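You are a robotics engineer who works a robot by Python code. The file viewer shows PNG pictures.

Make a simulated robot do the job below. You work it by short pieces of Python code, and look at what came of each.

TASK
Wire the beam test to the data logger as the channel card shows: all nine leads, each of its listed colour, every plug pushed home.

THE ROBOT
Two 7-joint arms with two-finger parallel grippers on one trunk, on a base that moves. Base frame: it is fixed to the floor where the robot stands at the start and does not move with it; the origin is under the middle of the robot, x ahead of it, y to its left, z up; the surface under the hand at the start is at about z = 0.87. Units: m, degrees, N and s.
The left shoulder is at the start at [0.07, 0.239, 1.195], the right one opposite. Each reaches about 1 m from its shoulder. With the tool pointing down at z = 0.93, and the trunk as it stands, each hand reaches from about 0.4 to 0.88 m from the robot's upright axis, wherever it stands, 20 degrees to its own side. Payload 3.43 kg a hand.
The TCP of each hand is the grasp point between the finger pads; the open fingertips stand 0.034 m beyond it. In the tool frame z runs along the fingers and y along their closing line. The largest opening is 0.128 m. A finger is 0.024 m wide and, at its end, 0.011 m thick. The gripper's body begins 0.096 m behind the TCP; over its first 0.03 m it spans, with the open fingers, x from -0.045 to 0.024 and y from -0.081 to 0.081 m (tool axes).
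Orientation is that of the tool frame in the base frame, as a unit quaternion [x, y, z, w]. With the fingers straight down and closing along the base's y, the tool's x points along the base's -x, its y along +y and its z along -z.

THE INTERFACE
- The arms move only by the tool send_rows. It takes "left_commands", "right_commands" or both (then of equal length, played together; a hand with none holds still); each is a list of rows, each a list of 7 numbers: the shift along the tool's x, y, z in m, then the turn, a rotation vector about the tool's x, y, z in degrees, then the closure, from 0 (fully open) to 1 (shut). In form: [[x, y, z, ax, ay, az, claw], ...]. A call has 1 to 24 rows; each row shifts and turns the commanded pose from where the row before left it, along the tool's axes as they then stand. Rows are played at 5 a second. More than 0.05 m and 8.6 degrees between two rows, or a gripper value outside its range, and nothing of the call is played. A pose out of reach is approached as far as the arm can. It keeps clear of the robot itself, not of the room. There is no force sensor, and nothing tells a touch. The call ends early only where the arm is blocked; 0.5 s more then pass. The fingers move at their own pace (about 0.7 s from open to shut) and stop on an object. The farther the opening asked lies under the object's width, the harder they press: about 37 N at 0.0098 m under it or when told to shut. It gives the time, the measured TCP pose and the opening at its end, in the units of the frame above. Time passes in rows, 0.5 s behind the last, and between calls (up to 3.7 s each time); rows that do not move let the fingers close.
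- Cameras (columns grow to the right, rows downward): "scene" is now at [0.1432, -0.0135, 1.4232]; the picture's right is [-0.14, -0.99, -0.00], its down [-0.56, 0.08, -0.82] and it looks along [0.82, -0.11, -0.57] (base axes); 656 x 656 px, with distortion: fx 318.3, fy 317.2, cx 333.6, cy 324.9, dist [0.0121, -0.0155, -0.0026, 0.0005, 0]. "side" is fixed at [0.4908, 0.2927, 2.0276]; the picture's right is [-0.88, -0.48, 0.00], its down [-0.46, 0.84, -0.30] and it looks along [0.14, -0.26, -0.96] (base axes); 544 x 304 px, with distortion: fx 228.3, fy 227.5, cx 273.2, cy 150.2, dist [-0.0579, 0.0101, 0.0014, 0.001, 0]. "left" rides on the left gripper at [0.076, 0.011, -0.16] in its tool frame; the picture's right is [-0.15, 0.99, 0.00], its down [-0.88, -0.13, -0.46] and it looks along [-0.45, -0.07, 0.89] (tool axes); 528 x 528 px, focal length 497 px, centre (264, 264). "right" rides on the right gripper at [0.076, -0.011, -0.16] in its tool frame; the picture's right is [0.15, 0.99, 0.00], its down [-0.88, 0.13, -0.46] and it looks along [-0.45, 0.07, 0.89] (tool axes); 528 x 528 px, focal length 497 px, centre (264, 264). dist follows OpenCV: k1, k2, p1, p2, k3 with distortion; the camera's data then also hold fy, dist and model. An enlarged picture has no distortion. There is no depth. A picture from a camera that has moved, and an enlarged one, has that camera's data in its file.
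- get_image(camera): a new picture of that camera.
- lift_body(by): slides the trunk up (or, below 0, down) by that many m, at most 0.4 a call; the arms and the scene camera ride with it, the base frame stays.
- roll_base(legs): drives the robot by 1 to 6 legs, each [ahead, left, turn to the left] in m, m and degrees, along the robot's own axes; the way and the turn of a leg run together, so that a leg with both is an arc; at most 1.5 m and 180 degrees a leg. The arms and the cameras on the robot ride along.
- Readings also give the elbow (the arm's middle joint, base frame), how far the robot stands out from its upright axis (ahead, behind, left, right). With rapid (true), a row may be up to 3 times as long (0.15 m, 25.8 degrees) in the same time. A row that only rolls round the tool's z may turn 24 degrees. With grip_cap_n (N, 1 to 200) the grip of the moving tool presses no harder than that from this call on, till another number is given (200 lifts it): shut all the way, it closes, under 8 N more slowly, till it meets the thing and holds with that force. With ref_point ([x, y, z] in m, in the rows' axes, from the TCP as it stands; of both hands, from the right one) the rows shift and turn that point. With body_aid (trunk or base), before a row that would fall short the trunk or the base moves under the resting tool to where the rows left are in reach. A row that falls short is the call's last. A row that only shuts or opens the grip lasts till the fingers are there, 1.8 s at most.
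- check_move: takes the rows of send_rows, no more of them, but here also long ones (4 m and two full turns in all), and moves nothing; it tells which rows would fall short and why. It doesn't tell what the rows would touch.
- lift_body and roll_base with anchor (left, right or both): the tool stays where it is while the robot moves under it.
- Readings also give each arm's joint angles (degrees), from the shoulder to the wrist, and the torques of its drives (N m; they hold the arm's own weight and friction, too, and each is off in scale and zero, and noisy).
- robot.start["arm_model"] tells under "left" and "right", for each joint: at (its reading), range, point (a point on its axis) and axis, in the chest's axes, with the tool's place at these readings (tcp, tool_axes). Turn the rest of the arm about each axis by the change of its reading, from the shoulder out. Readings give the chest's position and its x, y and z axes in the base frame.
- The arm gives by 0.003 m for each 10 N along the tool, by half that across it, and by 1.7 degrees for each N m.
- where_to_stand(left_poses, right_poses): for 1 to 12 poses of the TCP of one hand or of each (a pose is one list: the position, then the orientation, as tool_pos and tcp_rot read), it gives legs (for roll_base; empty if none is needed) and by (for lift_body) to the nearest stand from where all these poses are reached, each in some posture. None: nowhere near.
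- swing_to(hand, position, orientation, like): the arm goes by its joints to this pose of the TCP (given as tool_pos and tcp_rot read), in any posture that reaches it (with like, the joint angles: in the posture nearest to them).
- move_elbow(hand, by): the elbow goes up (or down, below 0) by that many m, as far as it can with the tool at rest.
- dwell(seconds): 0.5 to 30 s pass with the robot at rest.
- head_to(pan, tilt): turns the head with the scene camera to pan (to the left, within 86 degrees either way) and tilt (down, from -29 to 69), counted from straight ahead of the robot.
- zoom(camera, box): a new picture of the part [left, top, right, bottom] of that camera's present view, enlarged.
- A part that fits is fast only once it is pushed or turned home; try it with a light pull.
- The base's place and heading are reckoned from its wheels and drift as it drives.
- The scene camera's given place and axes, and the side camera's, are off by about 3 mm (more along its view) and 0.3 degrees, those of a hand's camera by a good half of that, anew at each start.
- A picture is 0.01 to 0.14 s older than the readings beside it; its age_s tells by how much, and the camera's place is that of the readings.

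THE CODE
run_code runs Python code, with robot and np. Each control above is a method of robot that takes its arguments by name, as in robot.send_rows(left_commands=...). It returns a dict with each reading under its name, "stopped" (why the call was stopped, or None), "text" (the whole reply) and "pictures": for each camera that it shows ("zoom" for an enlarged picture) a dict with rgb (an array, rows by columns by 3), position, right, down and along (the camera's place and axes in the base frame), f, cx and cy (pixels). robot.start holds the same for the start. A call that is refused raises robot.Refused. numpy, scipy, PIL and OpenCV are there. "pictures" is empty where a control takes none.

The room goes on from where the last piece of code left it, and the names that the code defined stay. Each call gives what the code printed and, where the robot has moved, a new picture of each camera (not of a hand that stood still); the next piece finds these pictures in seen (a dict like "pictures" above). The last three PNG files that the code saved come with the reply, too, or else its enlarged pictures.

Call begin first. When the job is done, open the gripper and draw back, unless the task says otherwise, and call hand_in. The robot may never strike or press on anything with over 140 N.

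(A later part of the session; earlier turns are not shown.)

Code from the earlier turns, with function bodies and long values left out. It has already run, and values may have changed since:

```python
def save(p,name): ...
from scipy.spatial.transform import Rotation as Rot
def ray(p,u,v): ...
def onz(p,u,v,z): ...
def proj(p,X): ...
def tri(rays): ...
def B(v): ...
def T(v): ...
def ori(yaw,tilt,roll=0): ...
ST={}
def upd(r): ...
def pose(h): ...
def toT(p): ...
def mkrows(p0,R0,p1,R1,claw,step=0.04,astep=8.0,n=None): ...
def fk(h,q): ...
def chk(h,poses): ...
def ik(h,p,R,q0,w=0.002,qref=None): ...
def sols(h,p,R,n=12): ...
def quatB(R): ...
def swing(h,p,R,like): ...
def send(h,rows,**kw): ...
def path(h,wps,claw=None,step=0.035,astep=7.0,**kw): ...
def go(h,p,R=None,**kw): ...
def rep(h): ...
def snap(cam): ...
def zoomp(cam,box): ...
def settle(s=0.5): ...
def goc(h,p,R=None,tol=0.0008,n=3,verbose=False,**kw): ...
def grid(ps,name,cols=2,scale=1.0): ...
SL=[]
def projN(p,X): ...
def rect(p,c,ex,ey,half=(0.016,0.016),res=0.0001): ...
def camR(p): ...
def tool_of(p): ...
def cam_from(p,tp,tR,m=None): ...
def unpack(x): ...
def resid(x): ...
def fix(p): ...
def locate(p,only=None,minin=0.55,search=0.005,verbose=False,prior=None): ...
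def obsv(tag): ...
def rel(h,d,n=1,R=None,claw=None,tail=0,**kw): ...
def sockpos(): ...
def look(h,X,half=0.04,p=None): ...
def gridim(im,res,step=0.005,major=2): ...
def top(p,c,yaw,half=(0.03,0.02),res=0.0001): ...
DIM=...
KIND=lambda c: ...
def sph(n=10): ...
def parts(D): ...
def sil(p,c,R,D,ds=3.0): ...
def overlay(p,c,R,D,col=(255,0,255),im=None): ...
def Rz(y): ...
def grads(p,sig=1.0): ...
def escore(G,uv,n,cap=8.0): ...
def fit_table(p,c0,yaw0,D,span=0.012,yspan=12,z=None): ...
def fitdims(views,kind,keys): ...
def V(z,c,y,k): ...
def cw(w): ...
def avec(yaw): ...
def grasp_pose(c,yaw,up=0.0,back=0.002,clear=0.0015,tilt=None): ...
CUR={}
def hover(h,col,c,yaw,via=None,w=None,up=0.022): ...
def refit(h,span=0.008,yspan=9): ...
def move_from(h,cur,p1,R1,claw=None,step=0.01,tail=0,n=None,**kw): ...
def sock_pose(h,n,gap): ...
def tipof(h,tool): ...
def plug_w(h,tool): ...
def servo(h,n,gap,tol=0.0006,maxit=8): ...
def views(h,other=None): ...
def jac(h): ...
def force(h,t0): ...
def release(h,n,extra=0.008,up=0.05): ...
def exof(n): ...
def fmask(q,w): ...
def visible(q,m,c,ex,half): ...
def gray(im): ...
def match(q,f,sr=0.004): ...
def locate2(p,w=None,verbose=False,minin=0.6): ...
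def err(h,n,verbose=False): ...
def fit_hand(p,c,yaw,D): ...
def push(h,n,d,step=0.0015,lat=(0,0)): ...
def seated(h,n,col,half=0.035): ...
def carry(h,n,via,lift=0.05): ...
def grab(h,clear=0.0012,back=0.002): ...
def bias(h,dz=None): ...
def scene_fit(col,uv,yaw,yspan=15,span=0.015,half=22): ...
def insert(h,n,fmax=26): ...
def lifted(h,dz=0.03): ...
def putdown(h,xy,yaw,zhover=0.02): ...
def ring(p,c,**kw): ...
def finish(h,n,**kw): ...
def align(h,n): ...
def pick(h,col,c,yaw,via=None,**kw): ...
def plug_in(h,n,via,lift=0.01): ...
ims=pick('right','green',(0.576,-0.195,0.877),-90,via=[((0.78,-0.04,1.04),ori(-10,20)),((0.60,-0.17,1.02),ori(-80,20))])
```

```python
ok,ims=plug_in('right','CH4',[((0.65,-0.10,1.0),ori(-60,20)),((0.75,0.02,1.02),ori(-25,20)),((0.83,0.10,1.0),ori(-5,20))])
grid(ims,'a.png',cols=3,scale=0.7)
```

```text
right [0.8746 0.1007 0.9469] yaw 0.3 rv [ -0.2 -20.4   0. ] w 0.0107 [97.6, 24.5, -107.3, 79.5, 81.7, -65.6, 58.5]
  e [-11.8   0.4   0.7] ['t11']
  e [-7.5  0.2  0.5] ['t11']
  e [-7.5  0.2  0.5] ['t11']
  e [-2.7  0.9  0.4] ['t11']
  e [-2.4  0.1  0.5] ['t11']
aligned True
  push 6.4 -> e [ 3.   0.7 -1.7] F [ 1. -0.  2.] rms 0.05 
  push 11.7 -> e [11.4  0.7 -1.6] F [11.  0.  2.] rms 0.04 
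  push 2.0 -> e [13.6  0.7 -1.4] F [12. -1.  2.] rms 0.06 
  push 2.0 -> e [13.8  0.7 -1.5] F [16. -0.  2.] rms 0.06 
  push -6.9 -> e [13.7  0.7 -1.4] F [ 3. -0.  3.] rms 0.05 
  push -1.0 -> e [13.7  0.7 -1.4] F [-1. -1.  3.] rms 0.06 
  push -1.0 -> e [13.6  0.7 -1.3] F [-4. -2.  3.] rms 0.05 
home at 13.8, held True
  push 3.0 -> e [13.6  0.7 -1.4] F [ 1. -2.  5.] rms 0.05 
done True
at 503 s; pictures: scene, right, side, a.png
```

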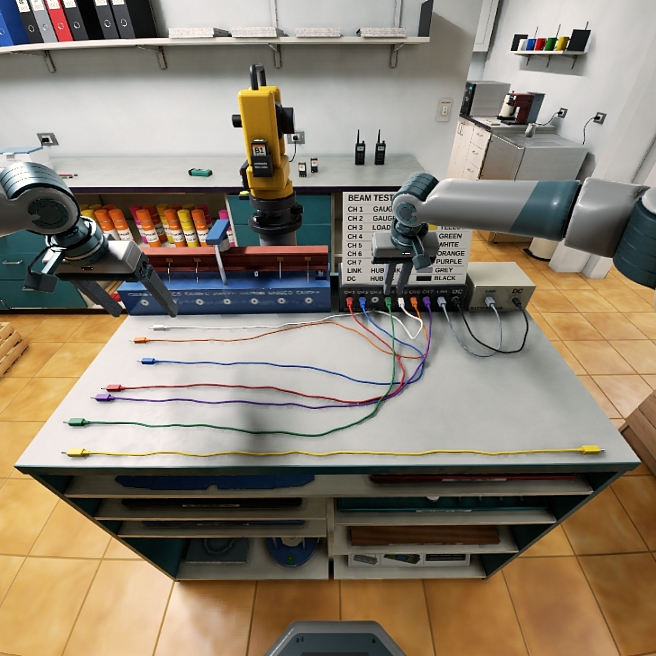

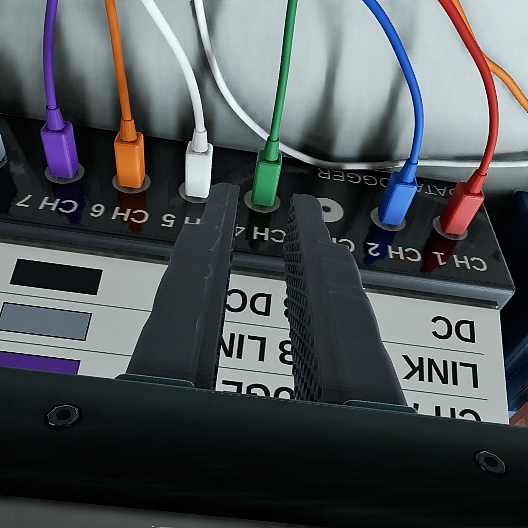

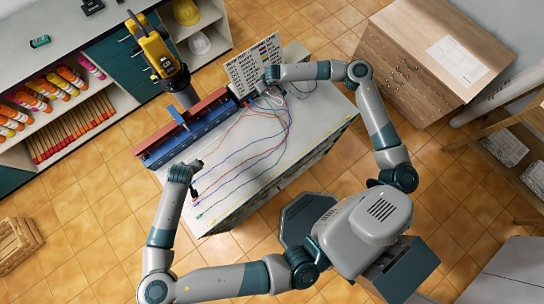

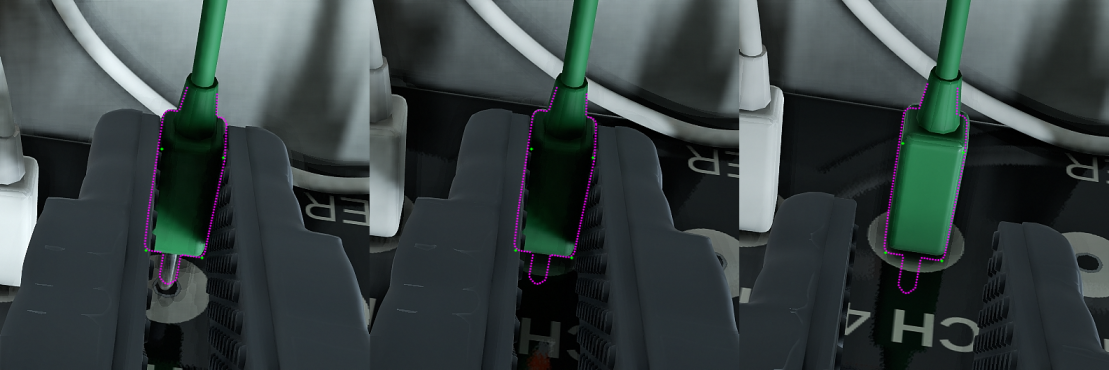

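```python
print(chk('right',[((0.76,0.05,1.04),ori(-10,20)),((0.56,-0.19,1.02),ori(-75,20)),grasp_pose((0.519,-0.211,0.877),-90,0.06),grasp_pose((0.519,-0.211,0.877),-92,0.0)]))
ims=pick('right','yellow',(0.519,-0.211,0.877),-90,via=[((0.76,0.05,1.04),ori(-10,20)),((0.56,-0.19,1.02),ori(-75,20))])
grid(ims,'a.png',cols=3,scale=0.7)
```

```text
every row is in reach
right [ 0.5195 -0.1943  0.9257] yaw -90.1 rv [ -0.1 -19.8   0. ] w 0.0229 [109.3, 69.4, -121.1, 132.8, 76.8, -93.5, 153.1]
plug [ 0.5206 -0.2115  0.8772] yaw -90.0 score 0.59
before closing: plug in tool [-2.2  0.9 34.6] z 0.9092 score 0.55
right [ 0.5183 -0.1975  0.9095] yaw -90.1 rv [  0.  -19.8  -0. ] w 0.0109 [107.2, 69.5, -121.7, 132.4, 74.6, -92.1, 153.4]
z [0.9094 0.909  0.9095 0.9091]
closed: plug in tool [-2.3  0.3 34.9] yaw in hand 0.5 score 0.51
at 513 s; pictures: scene, right, side, a.png
```

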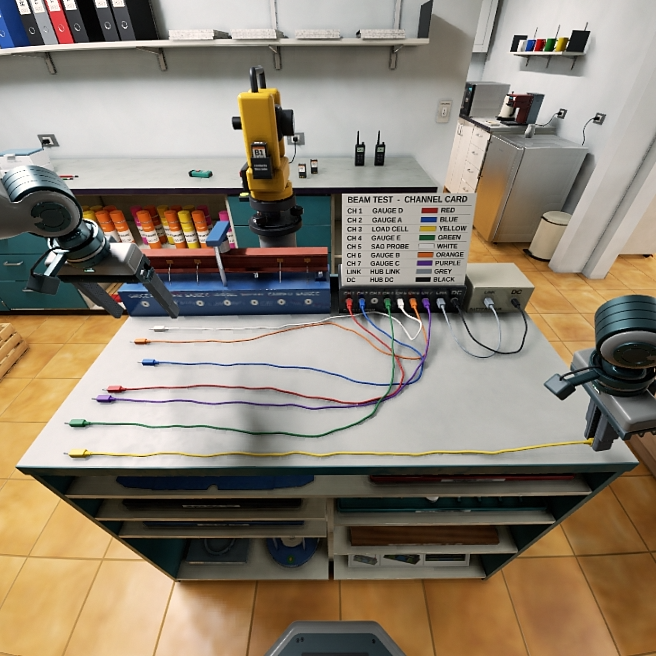

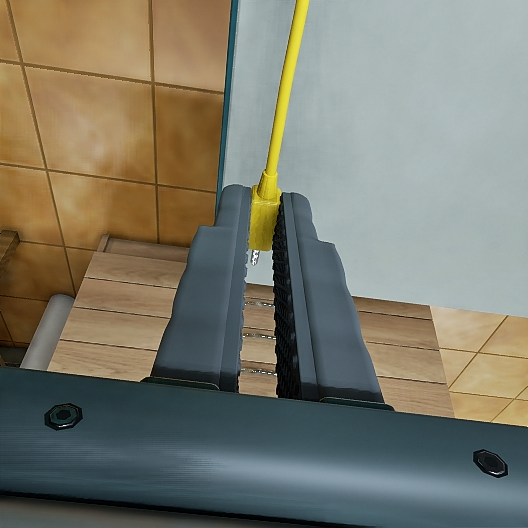

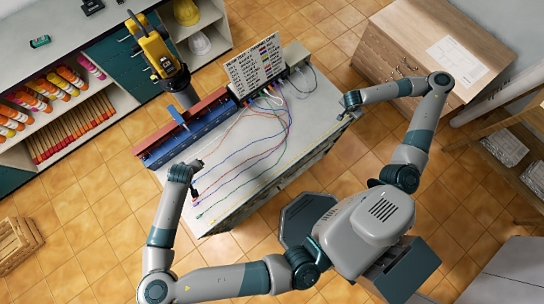

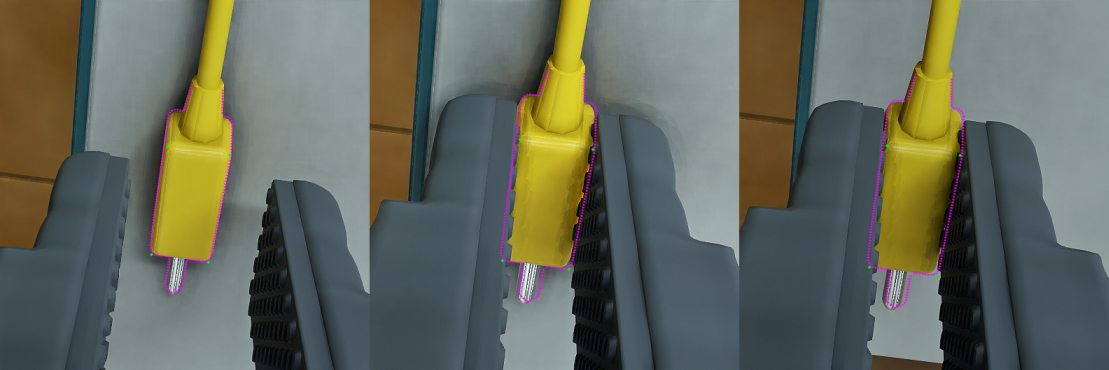

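```python
def set_lat(h,y,yaw):
    ch,Rh=CUR[h]['hand'];ch=ch.copy();ch[1]=y;up=Rh[:,2];cur=np.arcsin(Rh[1,0])
    CUR[h]['hand']=(ch,Rot.from_rotvec(up*(np.radians(yaw)-cur)).as_matrix()@Rh)
set_lat('right',-0.0004,-0.3);print(CUR['right']['hand'])
ok,ims=plug_in('right','CH3',[((0.64,-0.2,0.98),ori(-75,20)),((0.76,-0.13,1.0),ori(-55,20)),((0.82,0.04,1.02),ori(-25,20)),((0.835,0.135,1.0),ori(-5,20))])
grid(ims,'a.png',cols=3,scale=0.7)
```

```text
(array([-0.002 , -0.0004,  0.0343]), array([[-0.9409, -0.005 , -0.3387],
       [-0.0052,  1.    , -0.0002],
       [ 0.3387,  0.0015, -0.9409]]))
right [0.8738 0.1348 0.9458] yaw 0.4 rv [ -0.2 -20.    0. ] w 0.0109 [96.6, 21.2, -105.5, 77.8, 81.2, -67.4, 60.0]
  e [-12.4  -1.3  -1.3] ['CH3', 't8']
  e [-6.9 -0.2  0.4] ['t8']
  e [-6.9 -0.2  0.4] ['t8']
  e [-3.1  0.9 -0.7] ['t8']
  e [-1.7 -0.2  0.1] ['t8']
aligned True
  push 5.7 -> e [ 3.3  0.1 -0.2] F [ 3. -2.  0.] rms 0.05 
  push 11.7 -> e [13.2  0.1 -0.3] F [10. -0.  0.] rms 0.06 
  push 2.0 -> e [13.6  0.1 -0.3] F [12. -1.  1.] rms 0.07 
  push 2.0 -> e [13.6  0.1 -0.3] F [16. -1.  0.] rms 0.05 
  push -7.1 -> e [13.6  0.1 -0.2] F [ 2. -1.  0.] rms 0.03 
  push -1.0 -> e [13.6  0.1 -0.2] F [-1. -2.  0.] rms 0.03 
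  push -1.0 -> e [13.6  0.1 -0.1] F [-3. -1.  0.] rms 0.05 
home at 13.6, held True
  push 3.0 -> e [13.6  0.1 -0.2] F [ 2. -2.  0.] rms 0.06 
done True
at 535 s; pictures: scene, right, side, a.png
```

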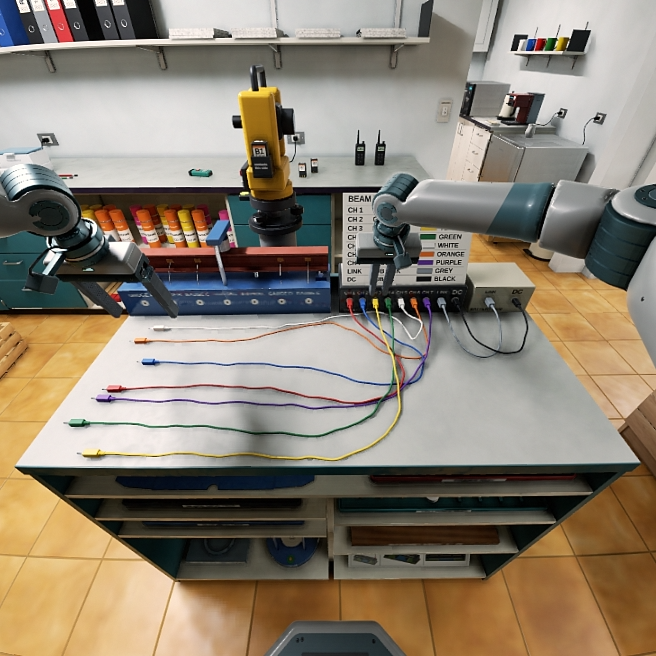

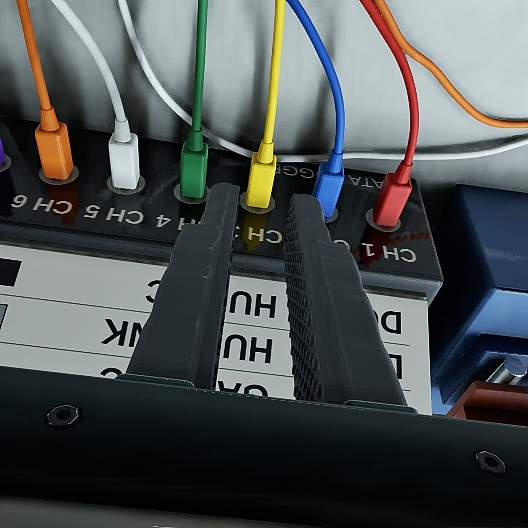

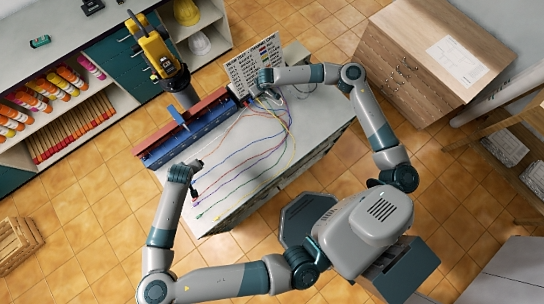

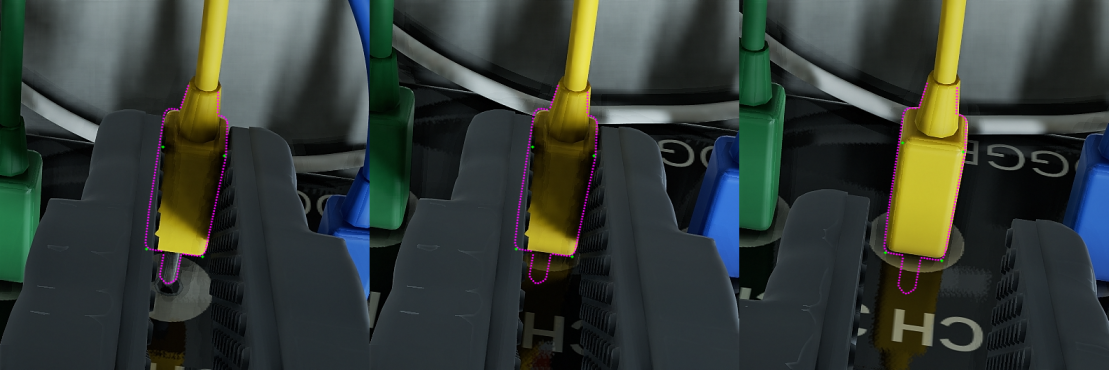

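```python
path('right',[((0.80,0.10,1.05),ori(0,20)),((0.70,-0.18,1.08),ori(0,20))])
s=snap('scene')
LP={}
for k,uv in dict(white=(161,329),orange=(140,341),blue=(149,362),red=(114,389),purple=(104,399),green=(78,424),yellow=(91,453)).items():
    LP[k]=onz(s,*uv,0.877)+[-0.004,0,0];print(k,LP[k])
print(fit_table(locate(SL[0]),LP['white'],90,DIM['jack']))
c,y,_=fit_table(locate(SL[8]),LP['white'],90,DIM['jack']);print(c,y)
ims=pick('left','white',c,y,via=[((0.78,0.68,1.02),ori(85,20))])
grid(ims,'a.png',cols=3,scale=0.85)
```

```text
white [0.8469 0.6903 0.877 ]
orange [0.8011 0.7232 0.877 ]
blue [0.7305 0.6694 0.877 ]
red [0.6519 0.7087 0.877 ]
purple [0.6259 0.7156 0.877 ]
green [0.5669 0.7335 0.877 ]
yellow [0.5087 0.6745 0.877 ]
(array([0.854 , 0.6953, 0.8772]), np.float64(83.98), np.float64(0.4316641285842472))
[0.8543 0.6948 0.8772] 84.65
left [0.8565 0.6858 0.9352] yaw 84.7 rv [  0.1 -20.1  -0. ] w 0.0233 [101.0, 33.4, -122.0, 60.7, 91.8, -78.7, 111.1]
plug [0.8557 0.6984 0.8772] yaw 92.3 score 0.48
before closing: plug in tool [-3.2 -1.5 31.6] z 0.9053 score 0.49
before closing: plug in tool [-3.1 -0.3 33.7] z 0.9075 score 0.48
left [0.8555 0.6832 0.9069] yaw 92.1 rv [ -0.2 -20.1   0. ] w 0.0106 [97.5, 31.3, -121.4, 56.2, 92.5, -79.6, 116.4]
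z [0.9072 0.9078 0.9069 0.9061]
closed: plug in tool [-2.9  0.5 32.8] yaw in hand -0.5 score 0.54
at 548 s; pictures: scene, right, left, side, a.png
```

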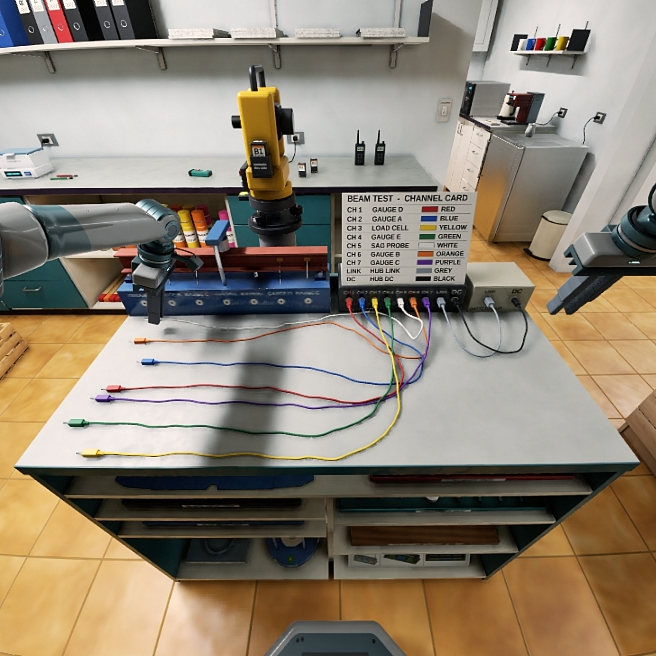

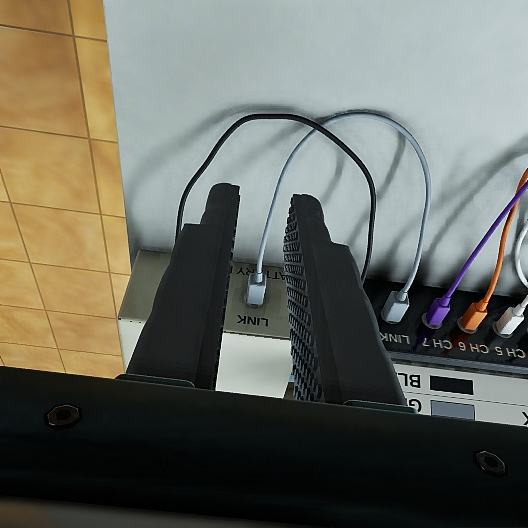

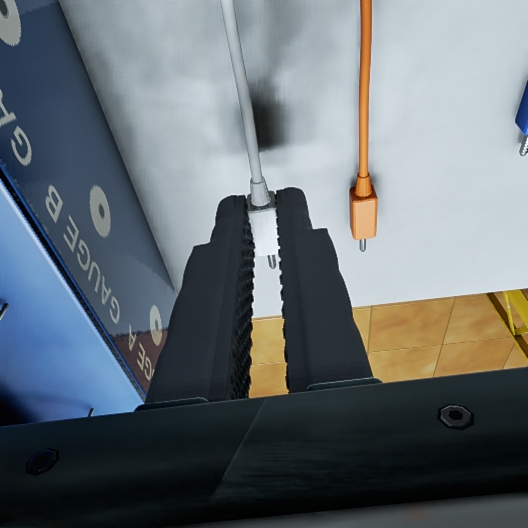

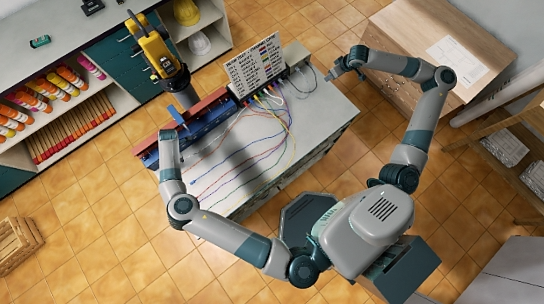

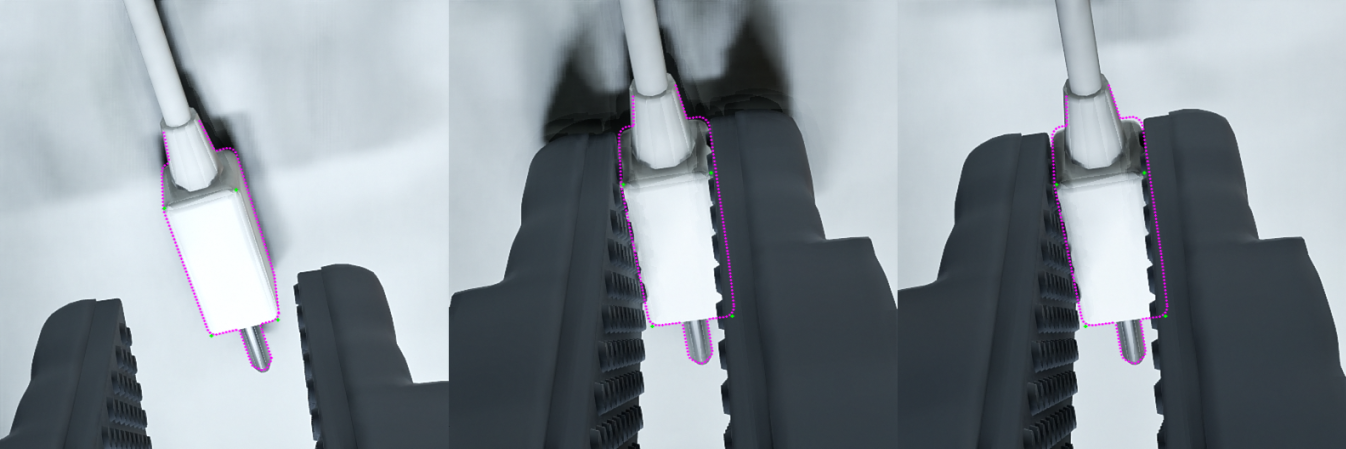

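```python
ok=carry('left','SAG',[((0.80,0.66,0.99),ori(60,20)),((0.79,0.55,1.0),ori(20,20)),((0.82,0.46,0.99),ori(3,20))],lift=0.01) and align('left','SAG');print(ok)
grid(views('left'),'a.png',cols=1)
```

```text
left [0.8671 0.4541 0.9481] yaw 1.8 rv [ -0.  -19.9   0. ] w 0.0106 [102.7, 29.7, -116.2, 82.4, 86.5, -60.1, 56.9]
  e [-12.4  -1.2   0.9] ['LOAD', 'D', 't8']
  e [-6.6  0.4 -0.2] ['LOAD', 'D', 't8']
  e [-6.6  0.4 -0.2] ['LOAD', 'D', 't8']
  e [-2.1 -0.3 -0. ] ['LOAD', 'D', 't8']
True
at 557 s; pictures: scene, left, side, a.png
```

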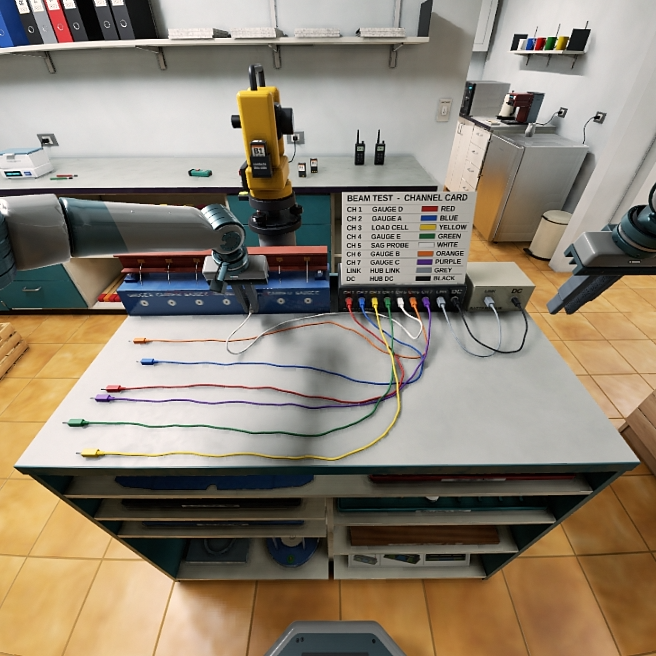

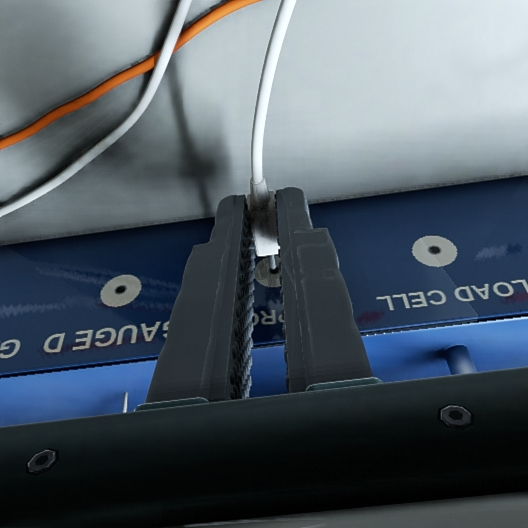

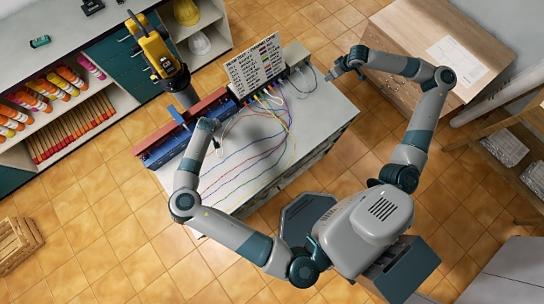

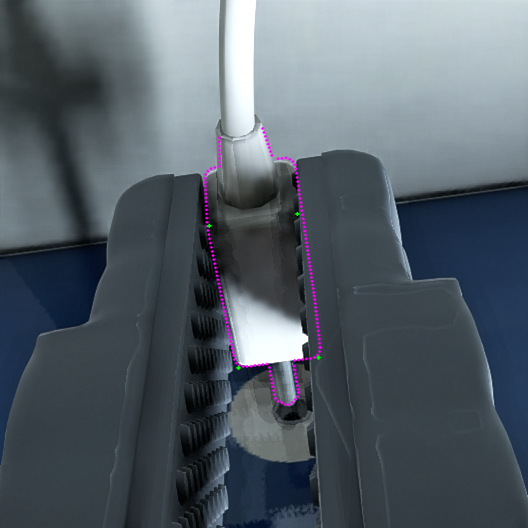

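```python
ok,ims=finish('left','SAG')
if ok:
    ims+=pick('left','orange',LP['orange'],90,via=[((0.79,0.47,1.03),ori(5,20)),((0.78,0.69,1.02),ori(85,20))])[1:]
grid(ims,'a.png',cols=4,scale=0.7)
```

```text
push 6.1 -> e [ 3.2 -0.  -0.1] F [ 2. -1. -0.] rms 0.04 
  push 11.7 -> e [12.8  0.  -0.2] F [ 9. -2. -2.] rms 0.05 
  push 2.0 -> e [13.7  0.  -0.2] F [10. -0. -1.] rms 0.05 
  push 2.0 -> e [13.7  0.  -0.3] F [15. -1. -2.] rms 0.04 
  push -7.0 -> e [13.8  0.1 -0.2] F [ 1. -1.  1.] rms 0.03 
  push -1.0 -> e [13.8  0.1 -0.1] F [-3. -1.  1.] rms 0.05 
home at 13.7, held True
  push 3.0 -> e [13.8  0.1 -0.2] F [ 1. -1.  1.] rms 0.04 
left [0.8047 0.7101 0.932 ] yaw 89.7 rv [  0.  -19.9  -0. ] w 0.0227 [102.5, 41.3, -120.9, 73.1, 88.1, -80.9, 120.6]
plug [0.8077 0.7226 0.8772] yaw 92.0 score 0.61
before closing: plug in tool [-2.1 -0.  33.1] z 0.9081 score 0.62
left [0.8081 0.7085 0.9087] yaw 91.8 rv [ -0.2 -20.    0. ] w 0.0109 [99.7, 40.0, -120.5, 70.3, 88.0, -80.0, 121.8]
z [0.9086 0.9076 0.9087 0.9077]
closed: plug in tool [-2.9  0.5 34. ] yaw in hand -0.5 score 0.57
at 576 s; pictures: scene, left, side, a.png
```

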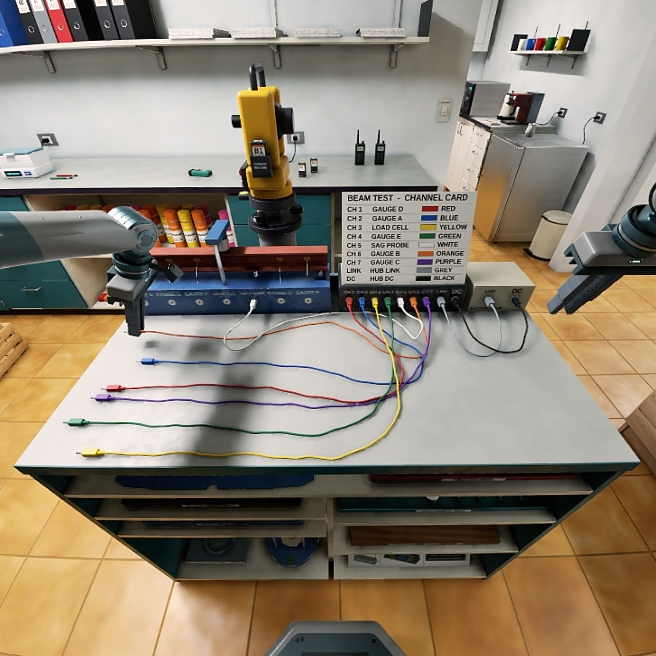

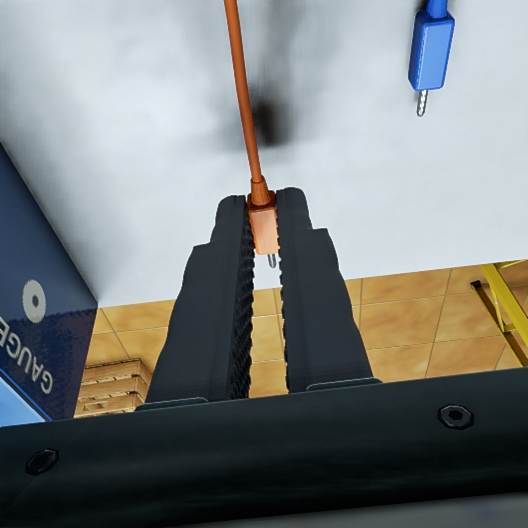

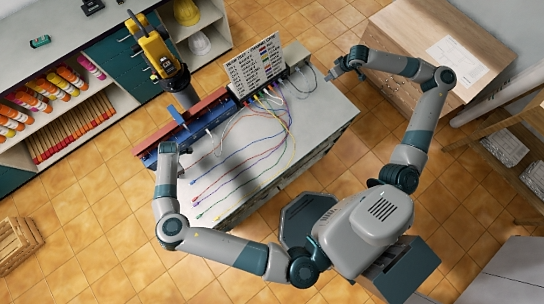

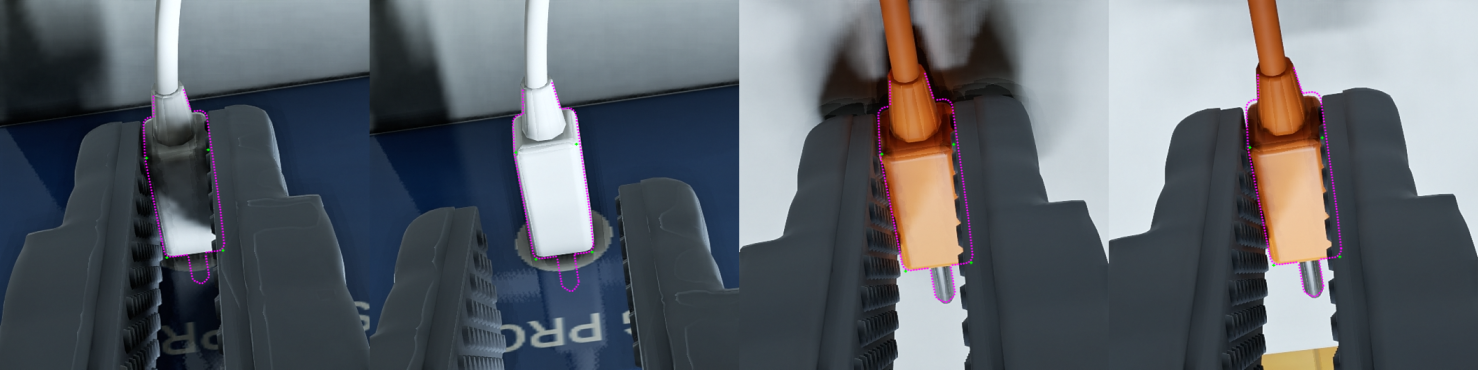

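```python
ok,ims=plug_in('left','B',[((0.80,0.69,0.98),ori(50,20)),((0.82,0.672,0.985),ori(5,20))]);ims=ims[1:]
if ok:
    ims+=pick('left','blue',LP['blue']+[0.004,0,0],90,via=[((0.78,0.67,1.03),ori(15,20)),((0.73,0.66,1.02),ori(85,20))])[1:]
grid(ims,'a.png',cols=4,scale=0.7)
```

```text
left [0.8624 0.672  0.947 ] yaw 1.8 rv [ -0.2 -20.1   0. ] w 0.0109 [101.8, 48.0, -115.3, 76.7, 90.9, -58.4, 31.4]
  e [-12.    1.7  -0.1] ['A', 'C', 't8']
  e [-7.7 -0.6 -0.2] ['A', 'C', 't9']
  e [-7.7 -0.6 -0.2] ['A', 'C', 't9']
  e [-1.5  1.   0.4] ['A', 'C', 't8']
  e [-2.4  0.8 -0.5] ['A', 'C', 't8']
  e [-2.3 -0.2  0.2] ['A', 'C', 't8']
aligned True
  push 6.3 -> e [ 2.9 -0.2  0.1] F [ 3. -0. -1.] rms 0.03 
  push 11.7 -> e [12.6 -0.1  0. ] F [10. -0. -2.] rms 0.02 
  push 2.0 -> e [13.4 -0.1 -0. ] F [13. -1. -1.] rms 0.03 
  push 2.0 -> e [13.5 -0.1 -0. ] F [17.  0. -1.] rms 0.04 
  push -7.2 -> e [13.5 -0.1  0.1] F [-0. -0.  2.] rms 0.05 
  push -1.0 -> e [13.5 -0.1  0.1] F [-4. -0.  2.] rms 0.03 
home at 13.5, held True
  push 3.0 -> e [13.5 -0.1  0.1] F [1. 0. 1.] rms 0.04 
done True
left [0.7335 0.657  0.9316] yaw 89.6 rv [  0.1 -20.1  -0. ] w 0.0227 [107.5, 44.9, -123.8, 93.3, 86.8, -82.3, 136.0]
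plug [0.7376 0.6718 0.8772] yaw 89.0 score 0.62
before closing: plug in tool [-2.4  0.6 31.8] z 0.9068 score 0.62
left [0.737  0.6571 0.9074] yaw 89.1 rv [ -0.  -20.1   0. ] w 0.0109 [104.9, 44.3, -123.7, 92.0, 85.4, -80.6, 135.8]
z [0.9073 0.9063 0.9074 0.9063]
closed: plug in tool [-3.3  0.5 32.7] yaw in hand 0.0 score 0.56
at 604 s; pictures: scene, left, side, a.png
```

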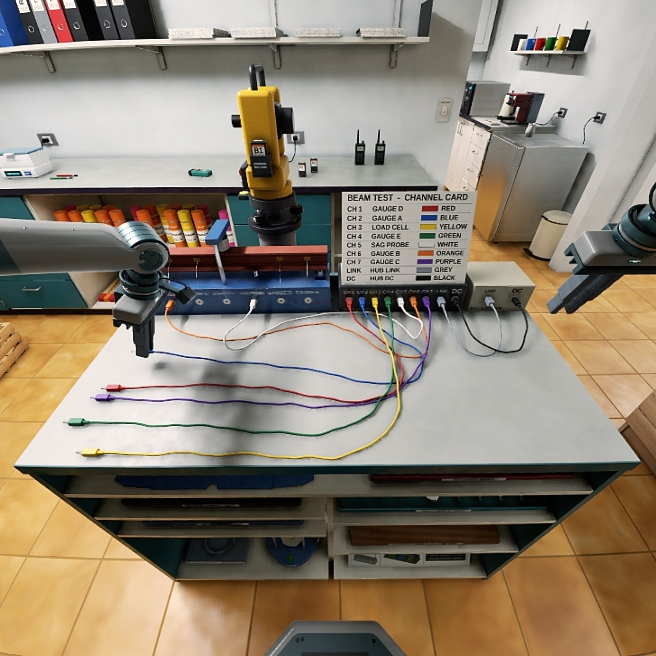

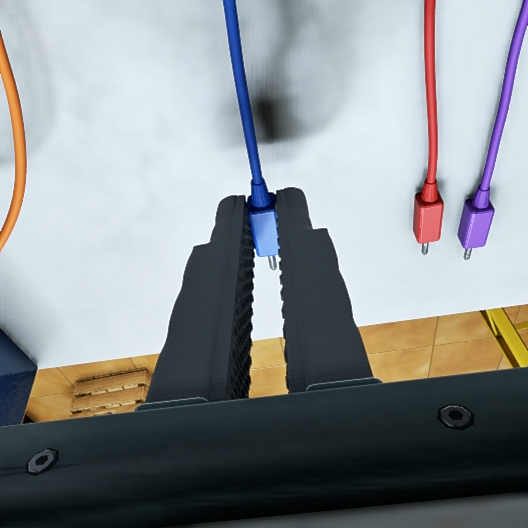

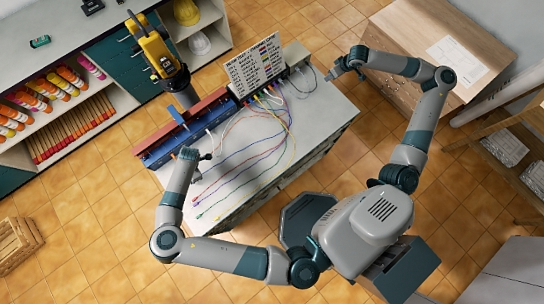

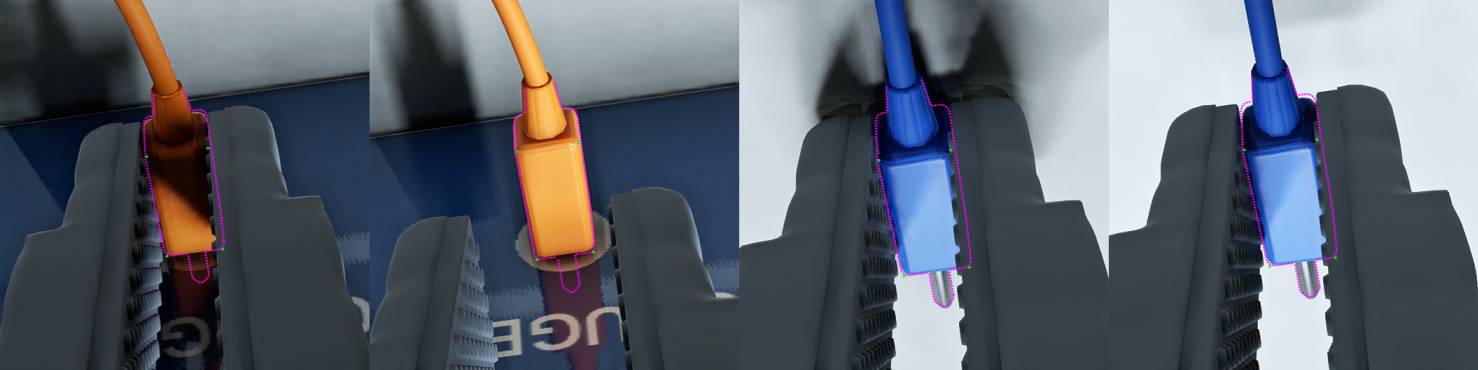

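```python
p0,R0=pose('left');path('left',[((0.76,0.71,0.98),ori(55,20)),((0.81,0.745,0.985),ori(15,20))],step=0.012,astep=4)
ok,ims=plug_in('left','A',[],lift=0.0005);ims=ims[1:]
if ok:
    path('left',[((0.78,0.73,1.03),ori(15,20)),((0.645,0.70,1.0),ori(88,20))],claw=0.3);settle()
    z=fix(look('left',(0.64,0.71,0.877),0.05));c1,y1,s1=fit_table(z,LP['red']+[0.004,0,0],90,DIM['jack'],span=0.008);c2,y2,s2=fit_table(z,LP['purple']+[0.004,0,0],85,DIM['jack'],span=0.008)
    print(c1,y1,s1,c2,y2,s2);ims.append(overlay(z,c2,Rz(y2),DIM['jack'],im=overlay(z,c1,Rz(y1),DIM['jack'])))
grid(ims,'a.png',cols=3,scale=0.8)
```

```text
left [0.859  0.7438 0.9442] yaw 1.4 rv [ -0.1 -20.    0. ] w 0.0109 [101.6, 51.3, -115.7, 70.2, 95.6, -57.8, 19.9]
  e [-12.5   0.2  -2.1] ['t4']
  e [-6.   1.  -0.5] ['t4']
  e [-6.   1.  -0.5] ['t4']
  e [-2.7 -0.6 -0. ] ['t4']
aligned True
  push 6.6 -> e [ 2.7 -0.3  0.1] F [ 1. -1. -1.] rms 0.10 
  push 11.7 -> e [12.5  0.1  0.6] F [ 9.  1. -2.] rms 0.04 
  push 2.0 -> e [12.6  0.1  0.6] F [13.  0. -3.] rms 0.03 
  push 2.0 -> e [12.5  0.2  0.6] F [18.  1. -2.] rms 0.04 
  push -8.2 -> e [13.  -0.   0.5] F [-1. -1.  1.] rms 0.06 
  push -1.0 -> e [12.4  0.2  0.9] F [-5. -1.  2.] rms 0.03 
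home at 12.5, held True
  push 3.0 -> e [13.1 -0.1  0.4] F [-1. -0.  3.] rms 0.05 
done True
[0.6577 0.7102 0.8772] 91.66 0.6507207527983077 [0.6327 0.7192 0.8772] 88.66 0.6670931505073154
at 628 s; pictures: scene, left, side, a.png
```

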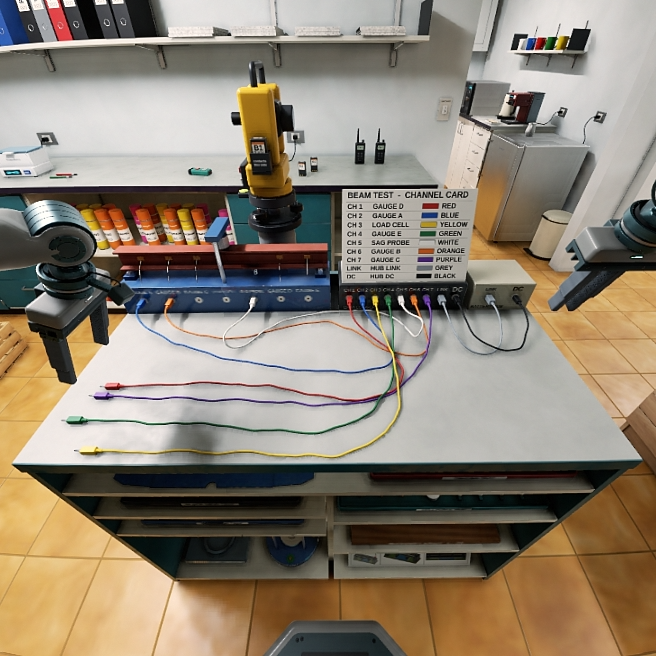

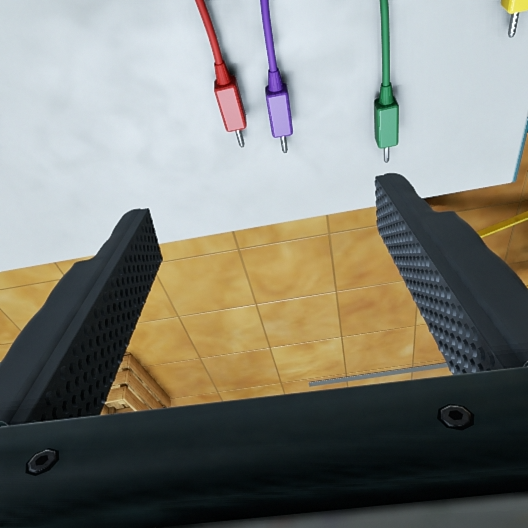

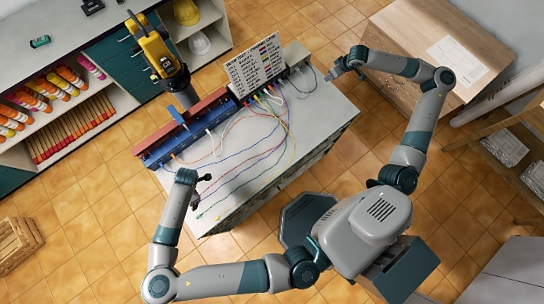

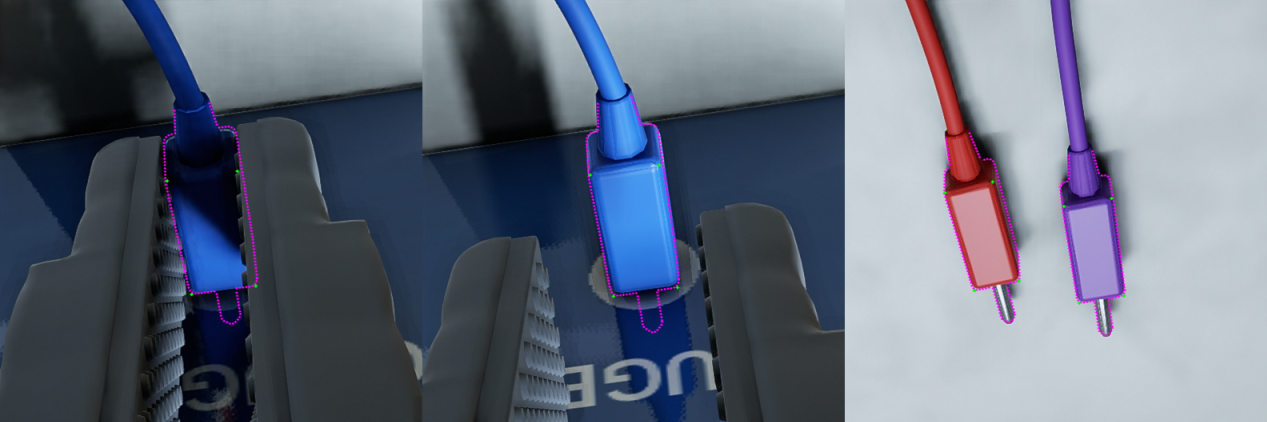

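```python
im=hover('left','red',c1,y1,w=0.019,up=0.022)
C=CUR['left']
for it in range(3):
    p,R=grasp_pose(C['c'],C['yaw'],up=0.0125);p=p+[0.0006,0,0]
    tp,tR=C['pic']['tool'];d=p-tp;print('move',(d*1000).round(1))
    if it>0 and abs(d[0])<0.0007: break
    move_from('left',C['pic']['tool'],p,R,step=0.004,tail=1);im=refit('left',span=0.004,yspan=3)
grid([im],'a.png',cols=1)
```

```text
left [0.6596 0.6955 0.9295] yaw 91.8 rv [ -0. -20.   0.] w 0.0191 [109.0, 56.3, -122.5, 106.3, 82.5, -86.6, 140.5]
plug [0.6587 0.7081 0.8772] yaw 91.3 score 0.63
move [ 0.2 -1.8 -7.9]
plug [0.6583 0.7082 0.8772] yaw 91.3 score 0.64
move [-0.7 -0.6 -1. ]
at 630 s; pictures: scene, left, side, a.png
```

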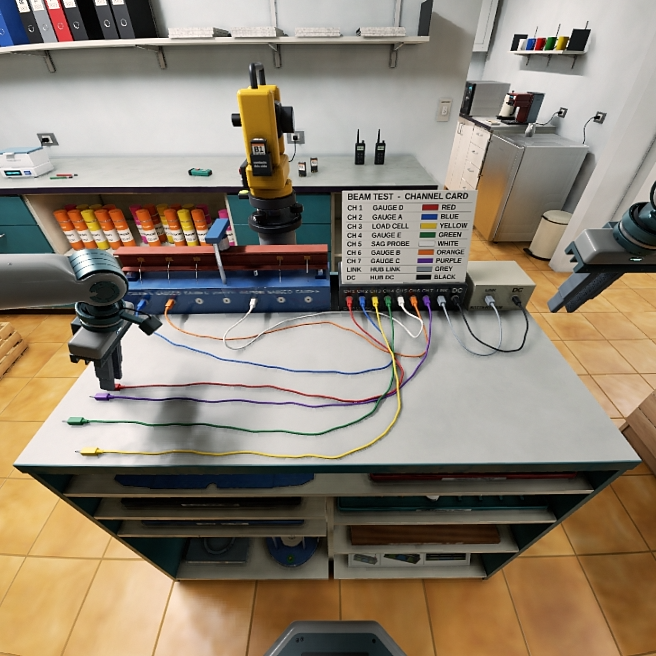

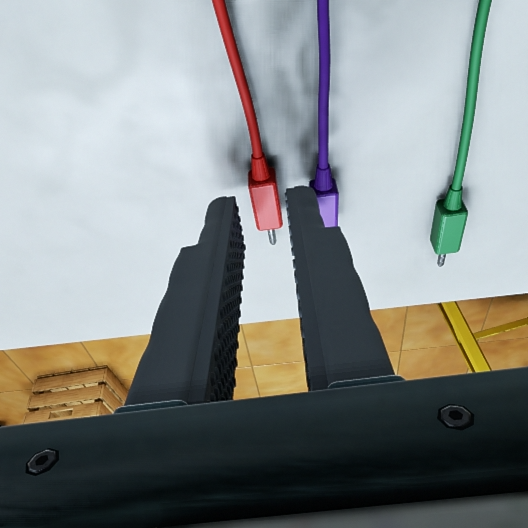

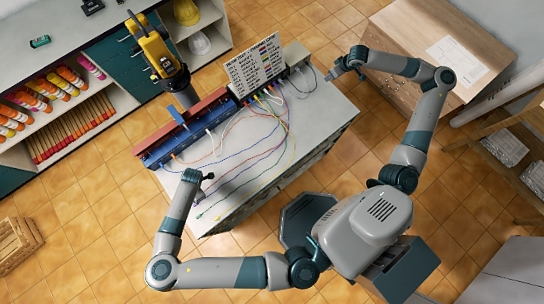

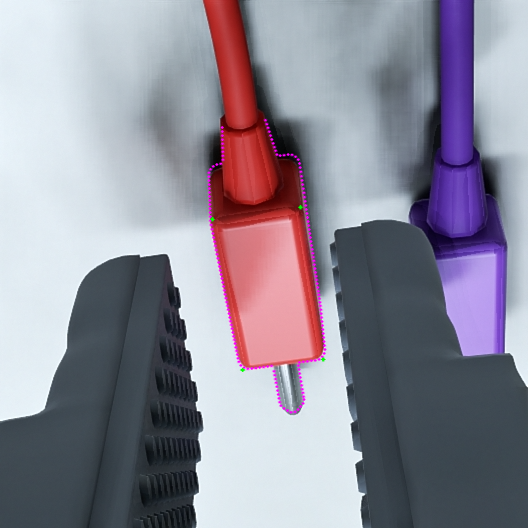

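```python
CUR['left']['c']=CUR['left']['c']+[0.0008,0,0]
ims=grab('left');ims.append(lifted('left'));grid(ims,'a.png',cols=3,scale=0.7)
```

```text
before closing: plug in tool [-2.1  1.2 38.7] z 0.9134 score 0.64
before closing: plug in tool [-4.5  1.1 40.2] z 0.9131 score 0.63
before closing: plug in tool [-1.   1.  39.5] z 0.9133 score 0.65
before closing: plug in tool [-1.1  1.  39.7] z 0.9137 score 0.63
left [0.6585 0.6938 0.9129] yaw 90.9 rv [ -0.5 -20.8   0.1] w 0.0106 [106.8, 55.7, -122.4, 105.4, 81.0, -85.7, 139.9]
z [0.9135 0.9139 0.9129 0.9127]
closed: plug in tool [-1.3  0.6 39.1] yaw in hand -0.5 score 0.55
at 638 s; pictures: scene, left, side, a.png
```

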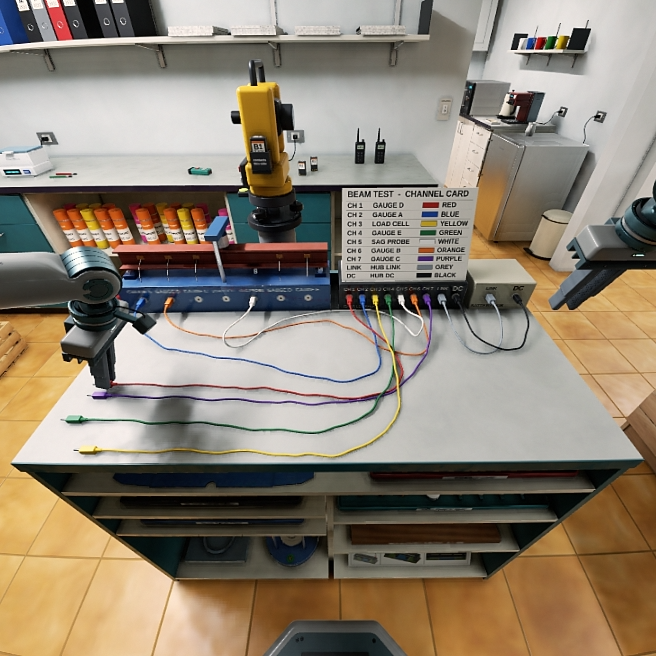

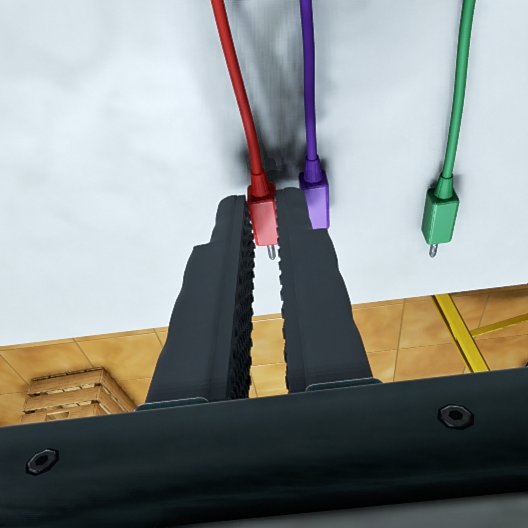

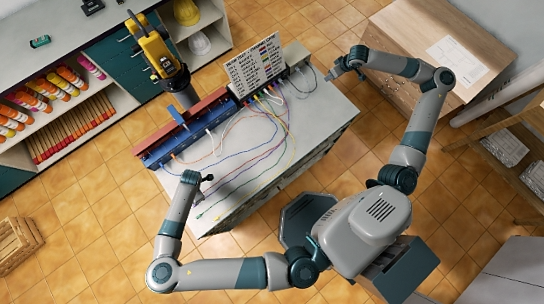

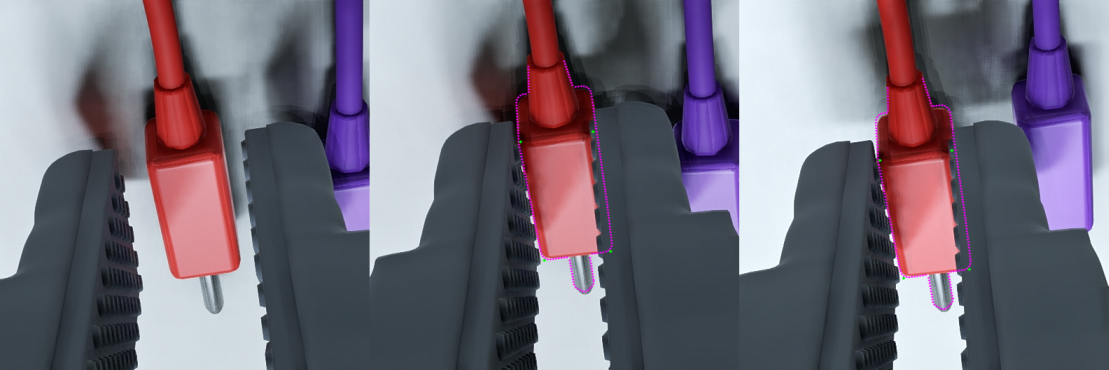

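```python
rep('left');print(ST['left_joint torques'])
def grab(h,clear=0.0012,back=0.002):
    C=CUR[h];p,R=grasp_pose(C['c'],C['yaw'],clear=clear,back=back);c,y=C['c'],C['yaw']
    r=move_from(h,C['pic']['tool'],p,R,step=0.006,tail=1);ndown=0
    for it in range(4):
        zr=[pose(h)[0][2]]
        pre=fix(look(h,c,0.03));c,y,s=fit_table(pre,c,y,C['D'],span=0.005,yspan=3)
        tp,tR=pre['tool'];zr.append(tp[2]);o=tR.T@(c-tp);print('before closing: plug in tool',(o*1000).round(1),'z %.4f score %.2f'%(np.mean(zr),s))
        al=(c-(tp+0.034*tR[:,2]))@avec(y);p,R=grasp_pose(c,y,clear=clear,back=back);dz=p[2]-np.mean(zr)
        if dz<-0.0012:
            ndown+=1
            if ndown>1: print('does not sink: gripping here');break
        if it==3 or (abs(o[1])<0.0025 and abs(al-back)<0.0018 and -0.0012<dz<0.002): break
        p[2]=tp[2]+max(dz,-0.003)
        move_from(h,(tp,tR),p,tR,step=0.004,tail=1)
    send(h,[[0,0,0,0,0,0,1.0]],grip_cap_n=200);settle();rep(h);zr.append(pose(h)[0][2])
    z=fix(look(h,c,0.03));tp,tR=z['tool'];zr.append(tp[2]);print('z',np.round(zr,4))
    z=cam_from(z,np.array([tp[0],tp[1],np.mean(zr)]),tR);tp,tR=z['tool']
    c=c-tR[:,1]*(tR[:,1]@(c-tp));a=np.cross(tR[:,1],[0,0,1]);y=np.degrees(np.arctan2(a[1],a[0]))
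    c,y,s=fit_hand(z,c,y,C['D'])
    C['hand']=(tR.T@(c-tp),tR.T@Rz(y));C['gpic']=z;C['gw']=ST[h+'_gripper_width'];C['c']=c;C['yaw']=y
    print('closed: plug in tool',(C['hand'][0]*1000).round(1),'yaw in hand %.1f score %.2f'%(y-np.degrees(np.arctan2(a[1],a[0])),s))
    return [pre['rgb'],overlay(z,c,Rz(y),C['D'])]
rel('left',[0,0,0.012],2)
im=putdown('left',(0.695,0.708),92)
ims=grab('left');ims.append(lifted('left'));grid([im]+ims,'a.png',cols=4,scale=0.7)
```

```text
left [0.6559 0.7018 0.9219] yaw 91.3 rv [ -0.2 -20.1   0. ] w 0.0106 [108.0, 57.4, -121.5, 106.7, 81.4, -86.9, 139.6]
[15.43, -5.61, 7.7, -1.65, -0.29, -0.22, 0.13]
plug [0.704  0.7125 0.8772] yaw 89.7 score 0.34
before closing: plug in tool [ 0.5 -3.5 32.1] z 0.9077 score 0.62
before closing: plug in tool [-3.9 -0.3 32.9] z 0.9068 score 0.64
left [0.7051 0.6935 0.907 ] yaw 89.6 rv [ -0.1 -20.1   0. ] w 0.0107 [103.1, 51.6, -120.1, 97.0, 81.1, -83.4, 135.2]
z [0.9069 0.9067 0.907  0.9068]
closed: plug in tool [-4.3  0.6 33.2] yaw in hand 0.0 score 0.58
at 648 s; pictures: scene, left, side, a.png
```

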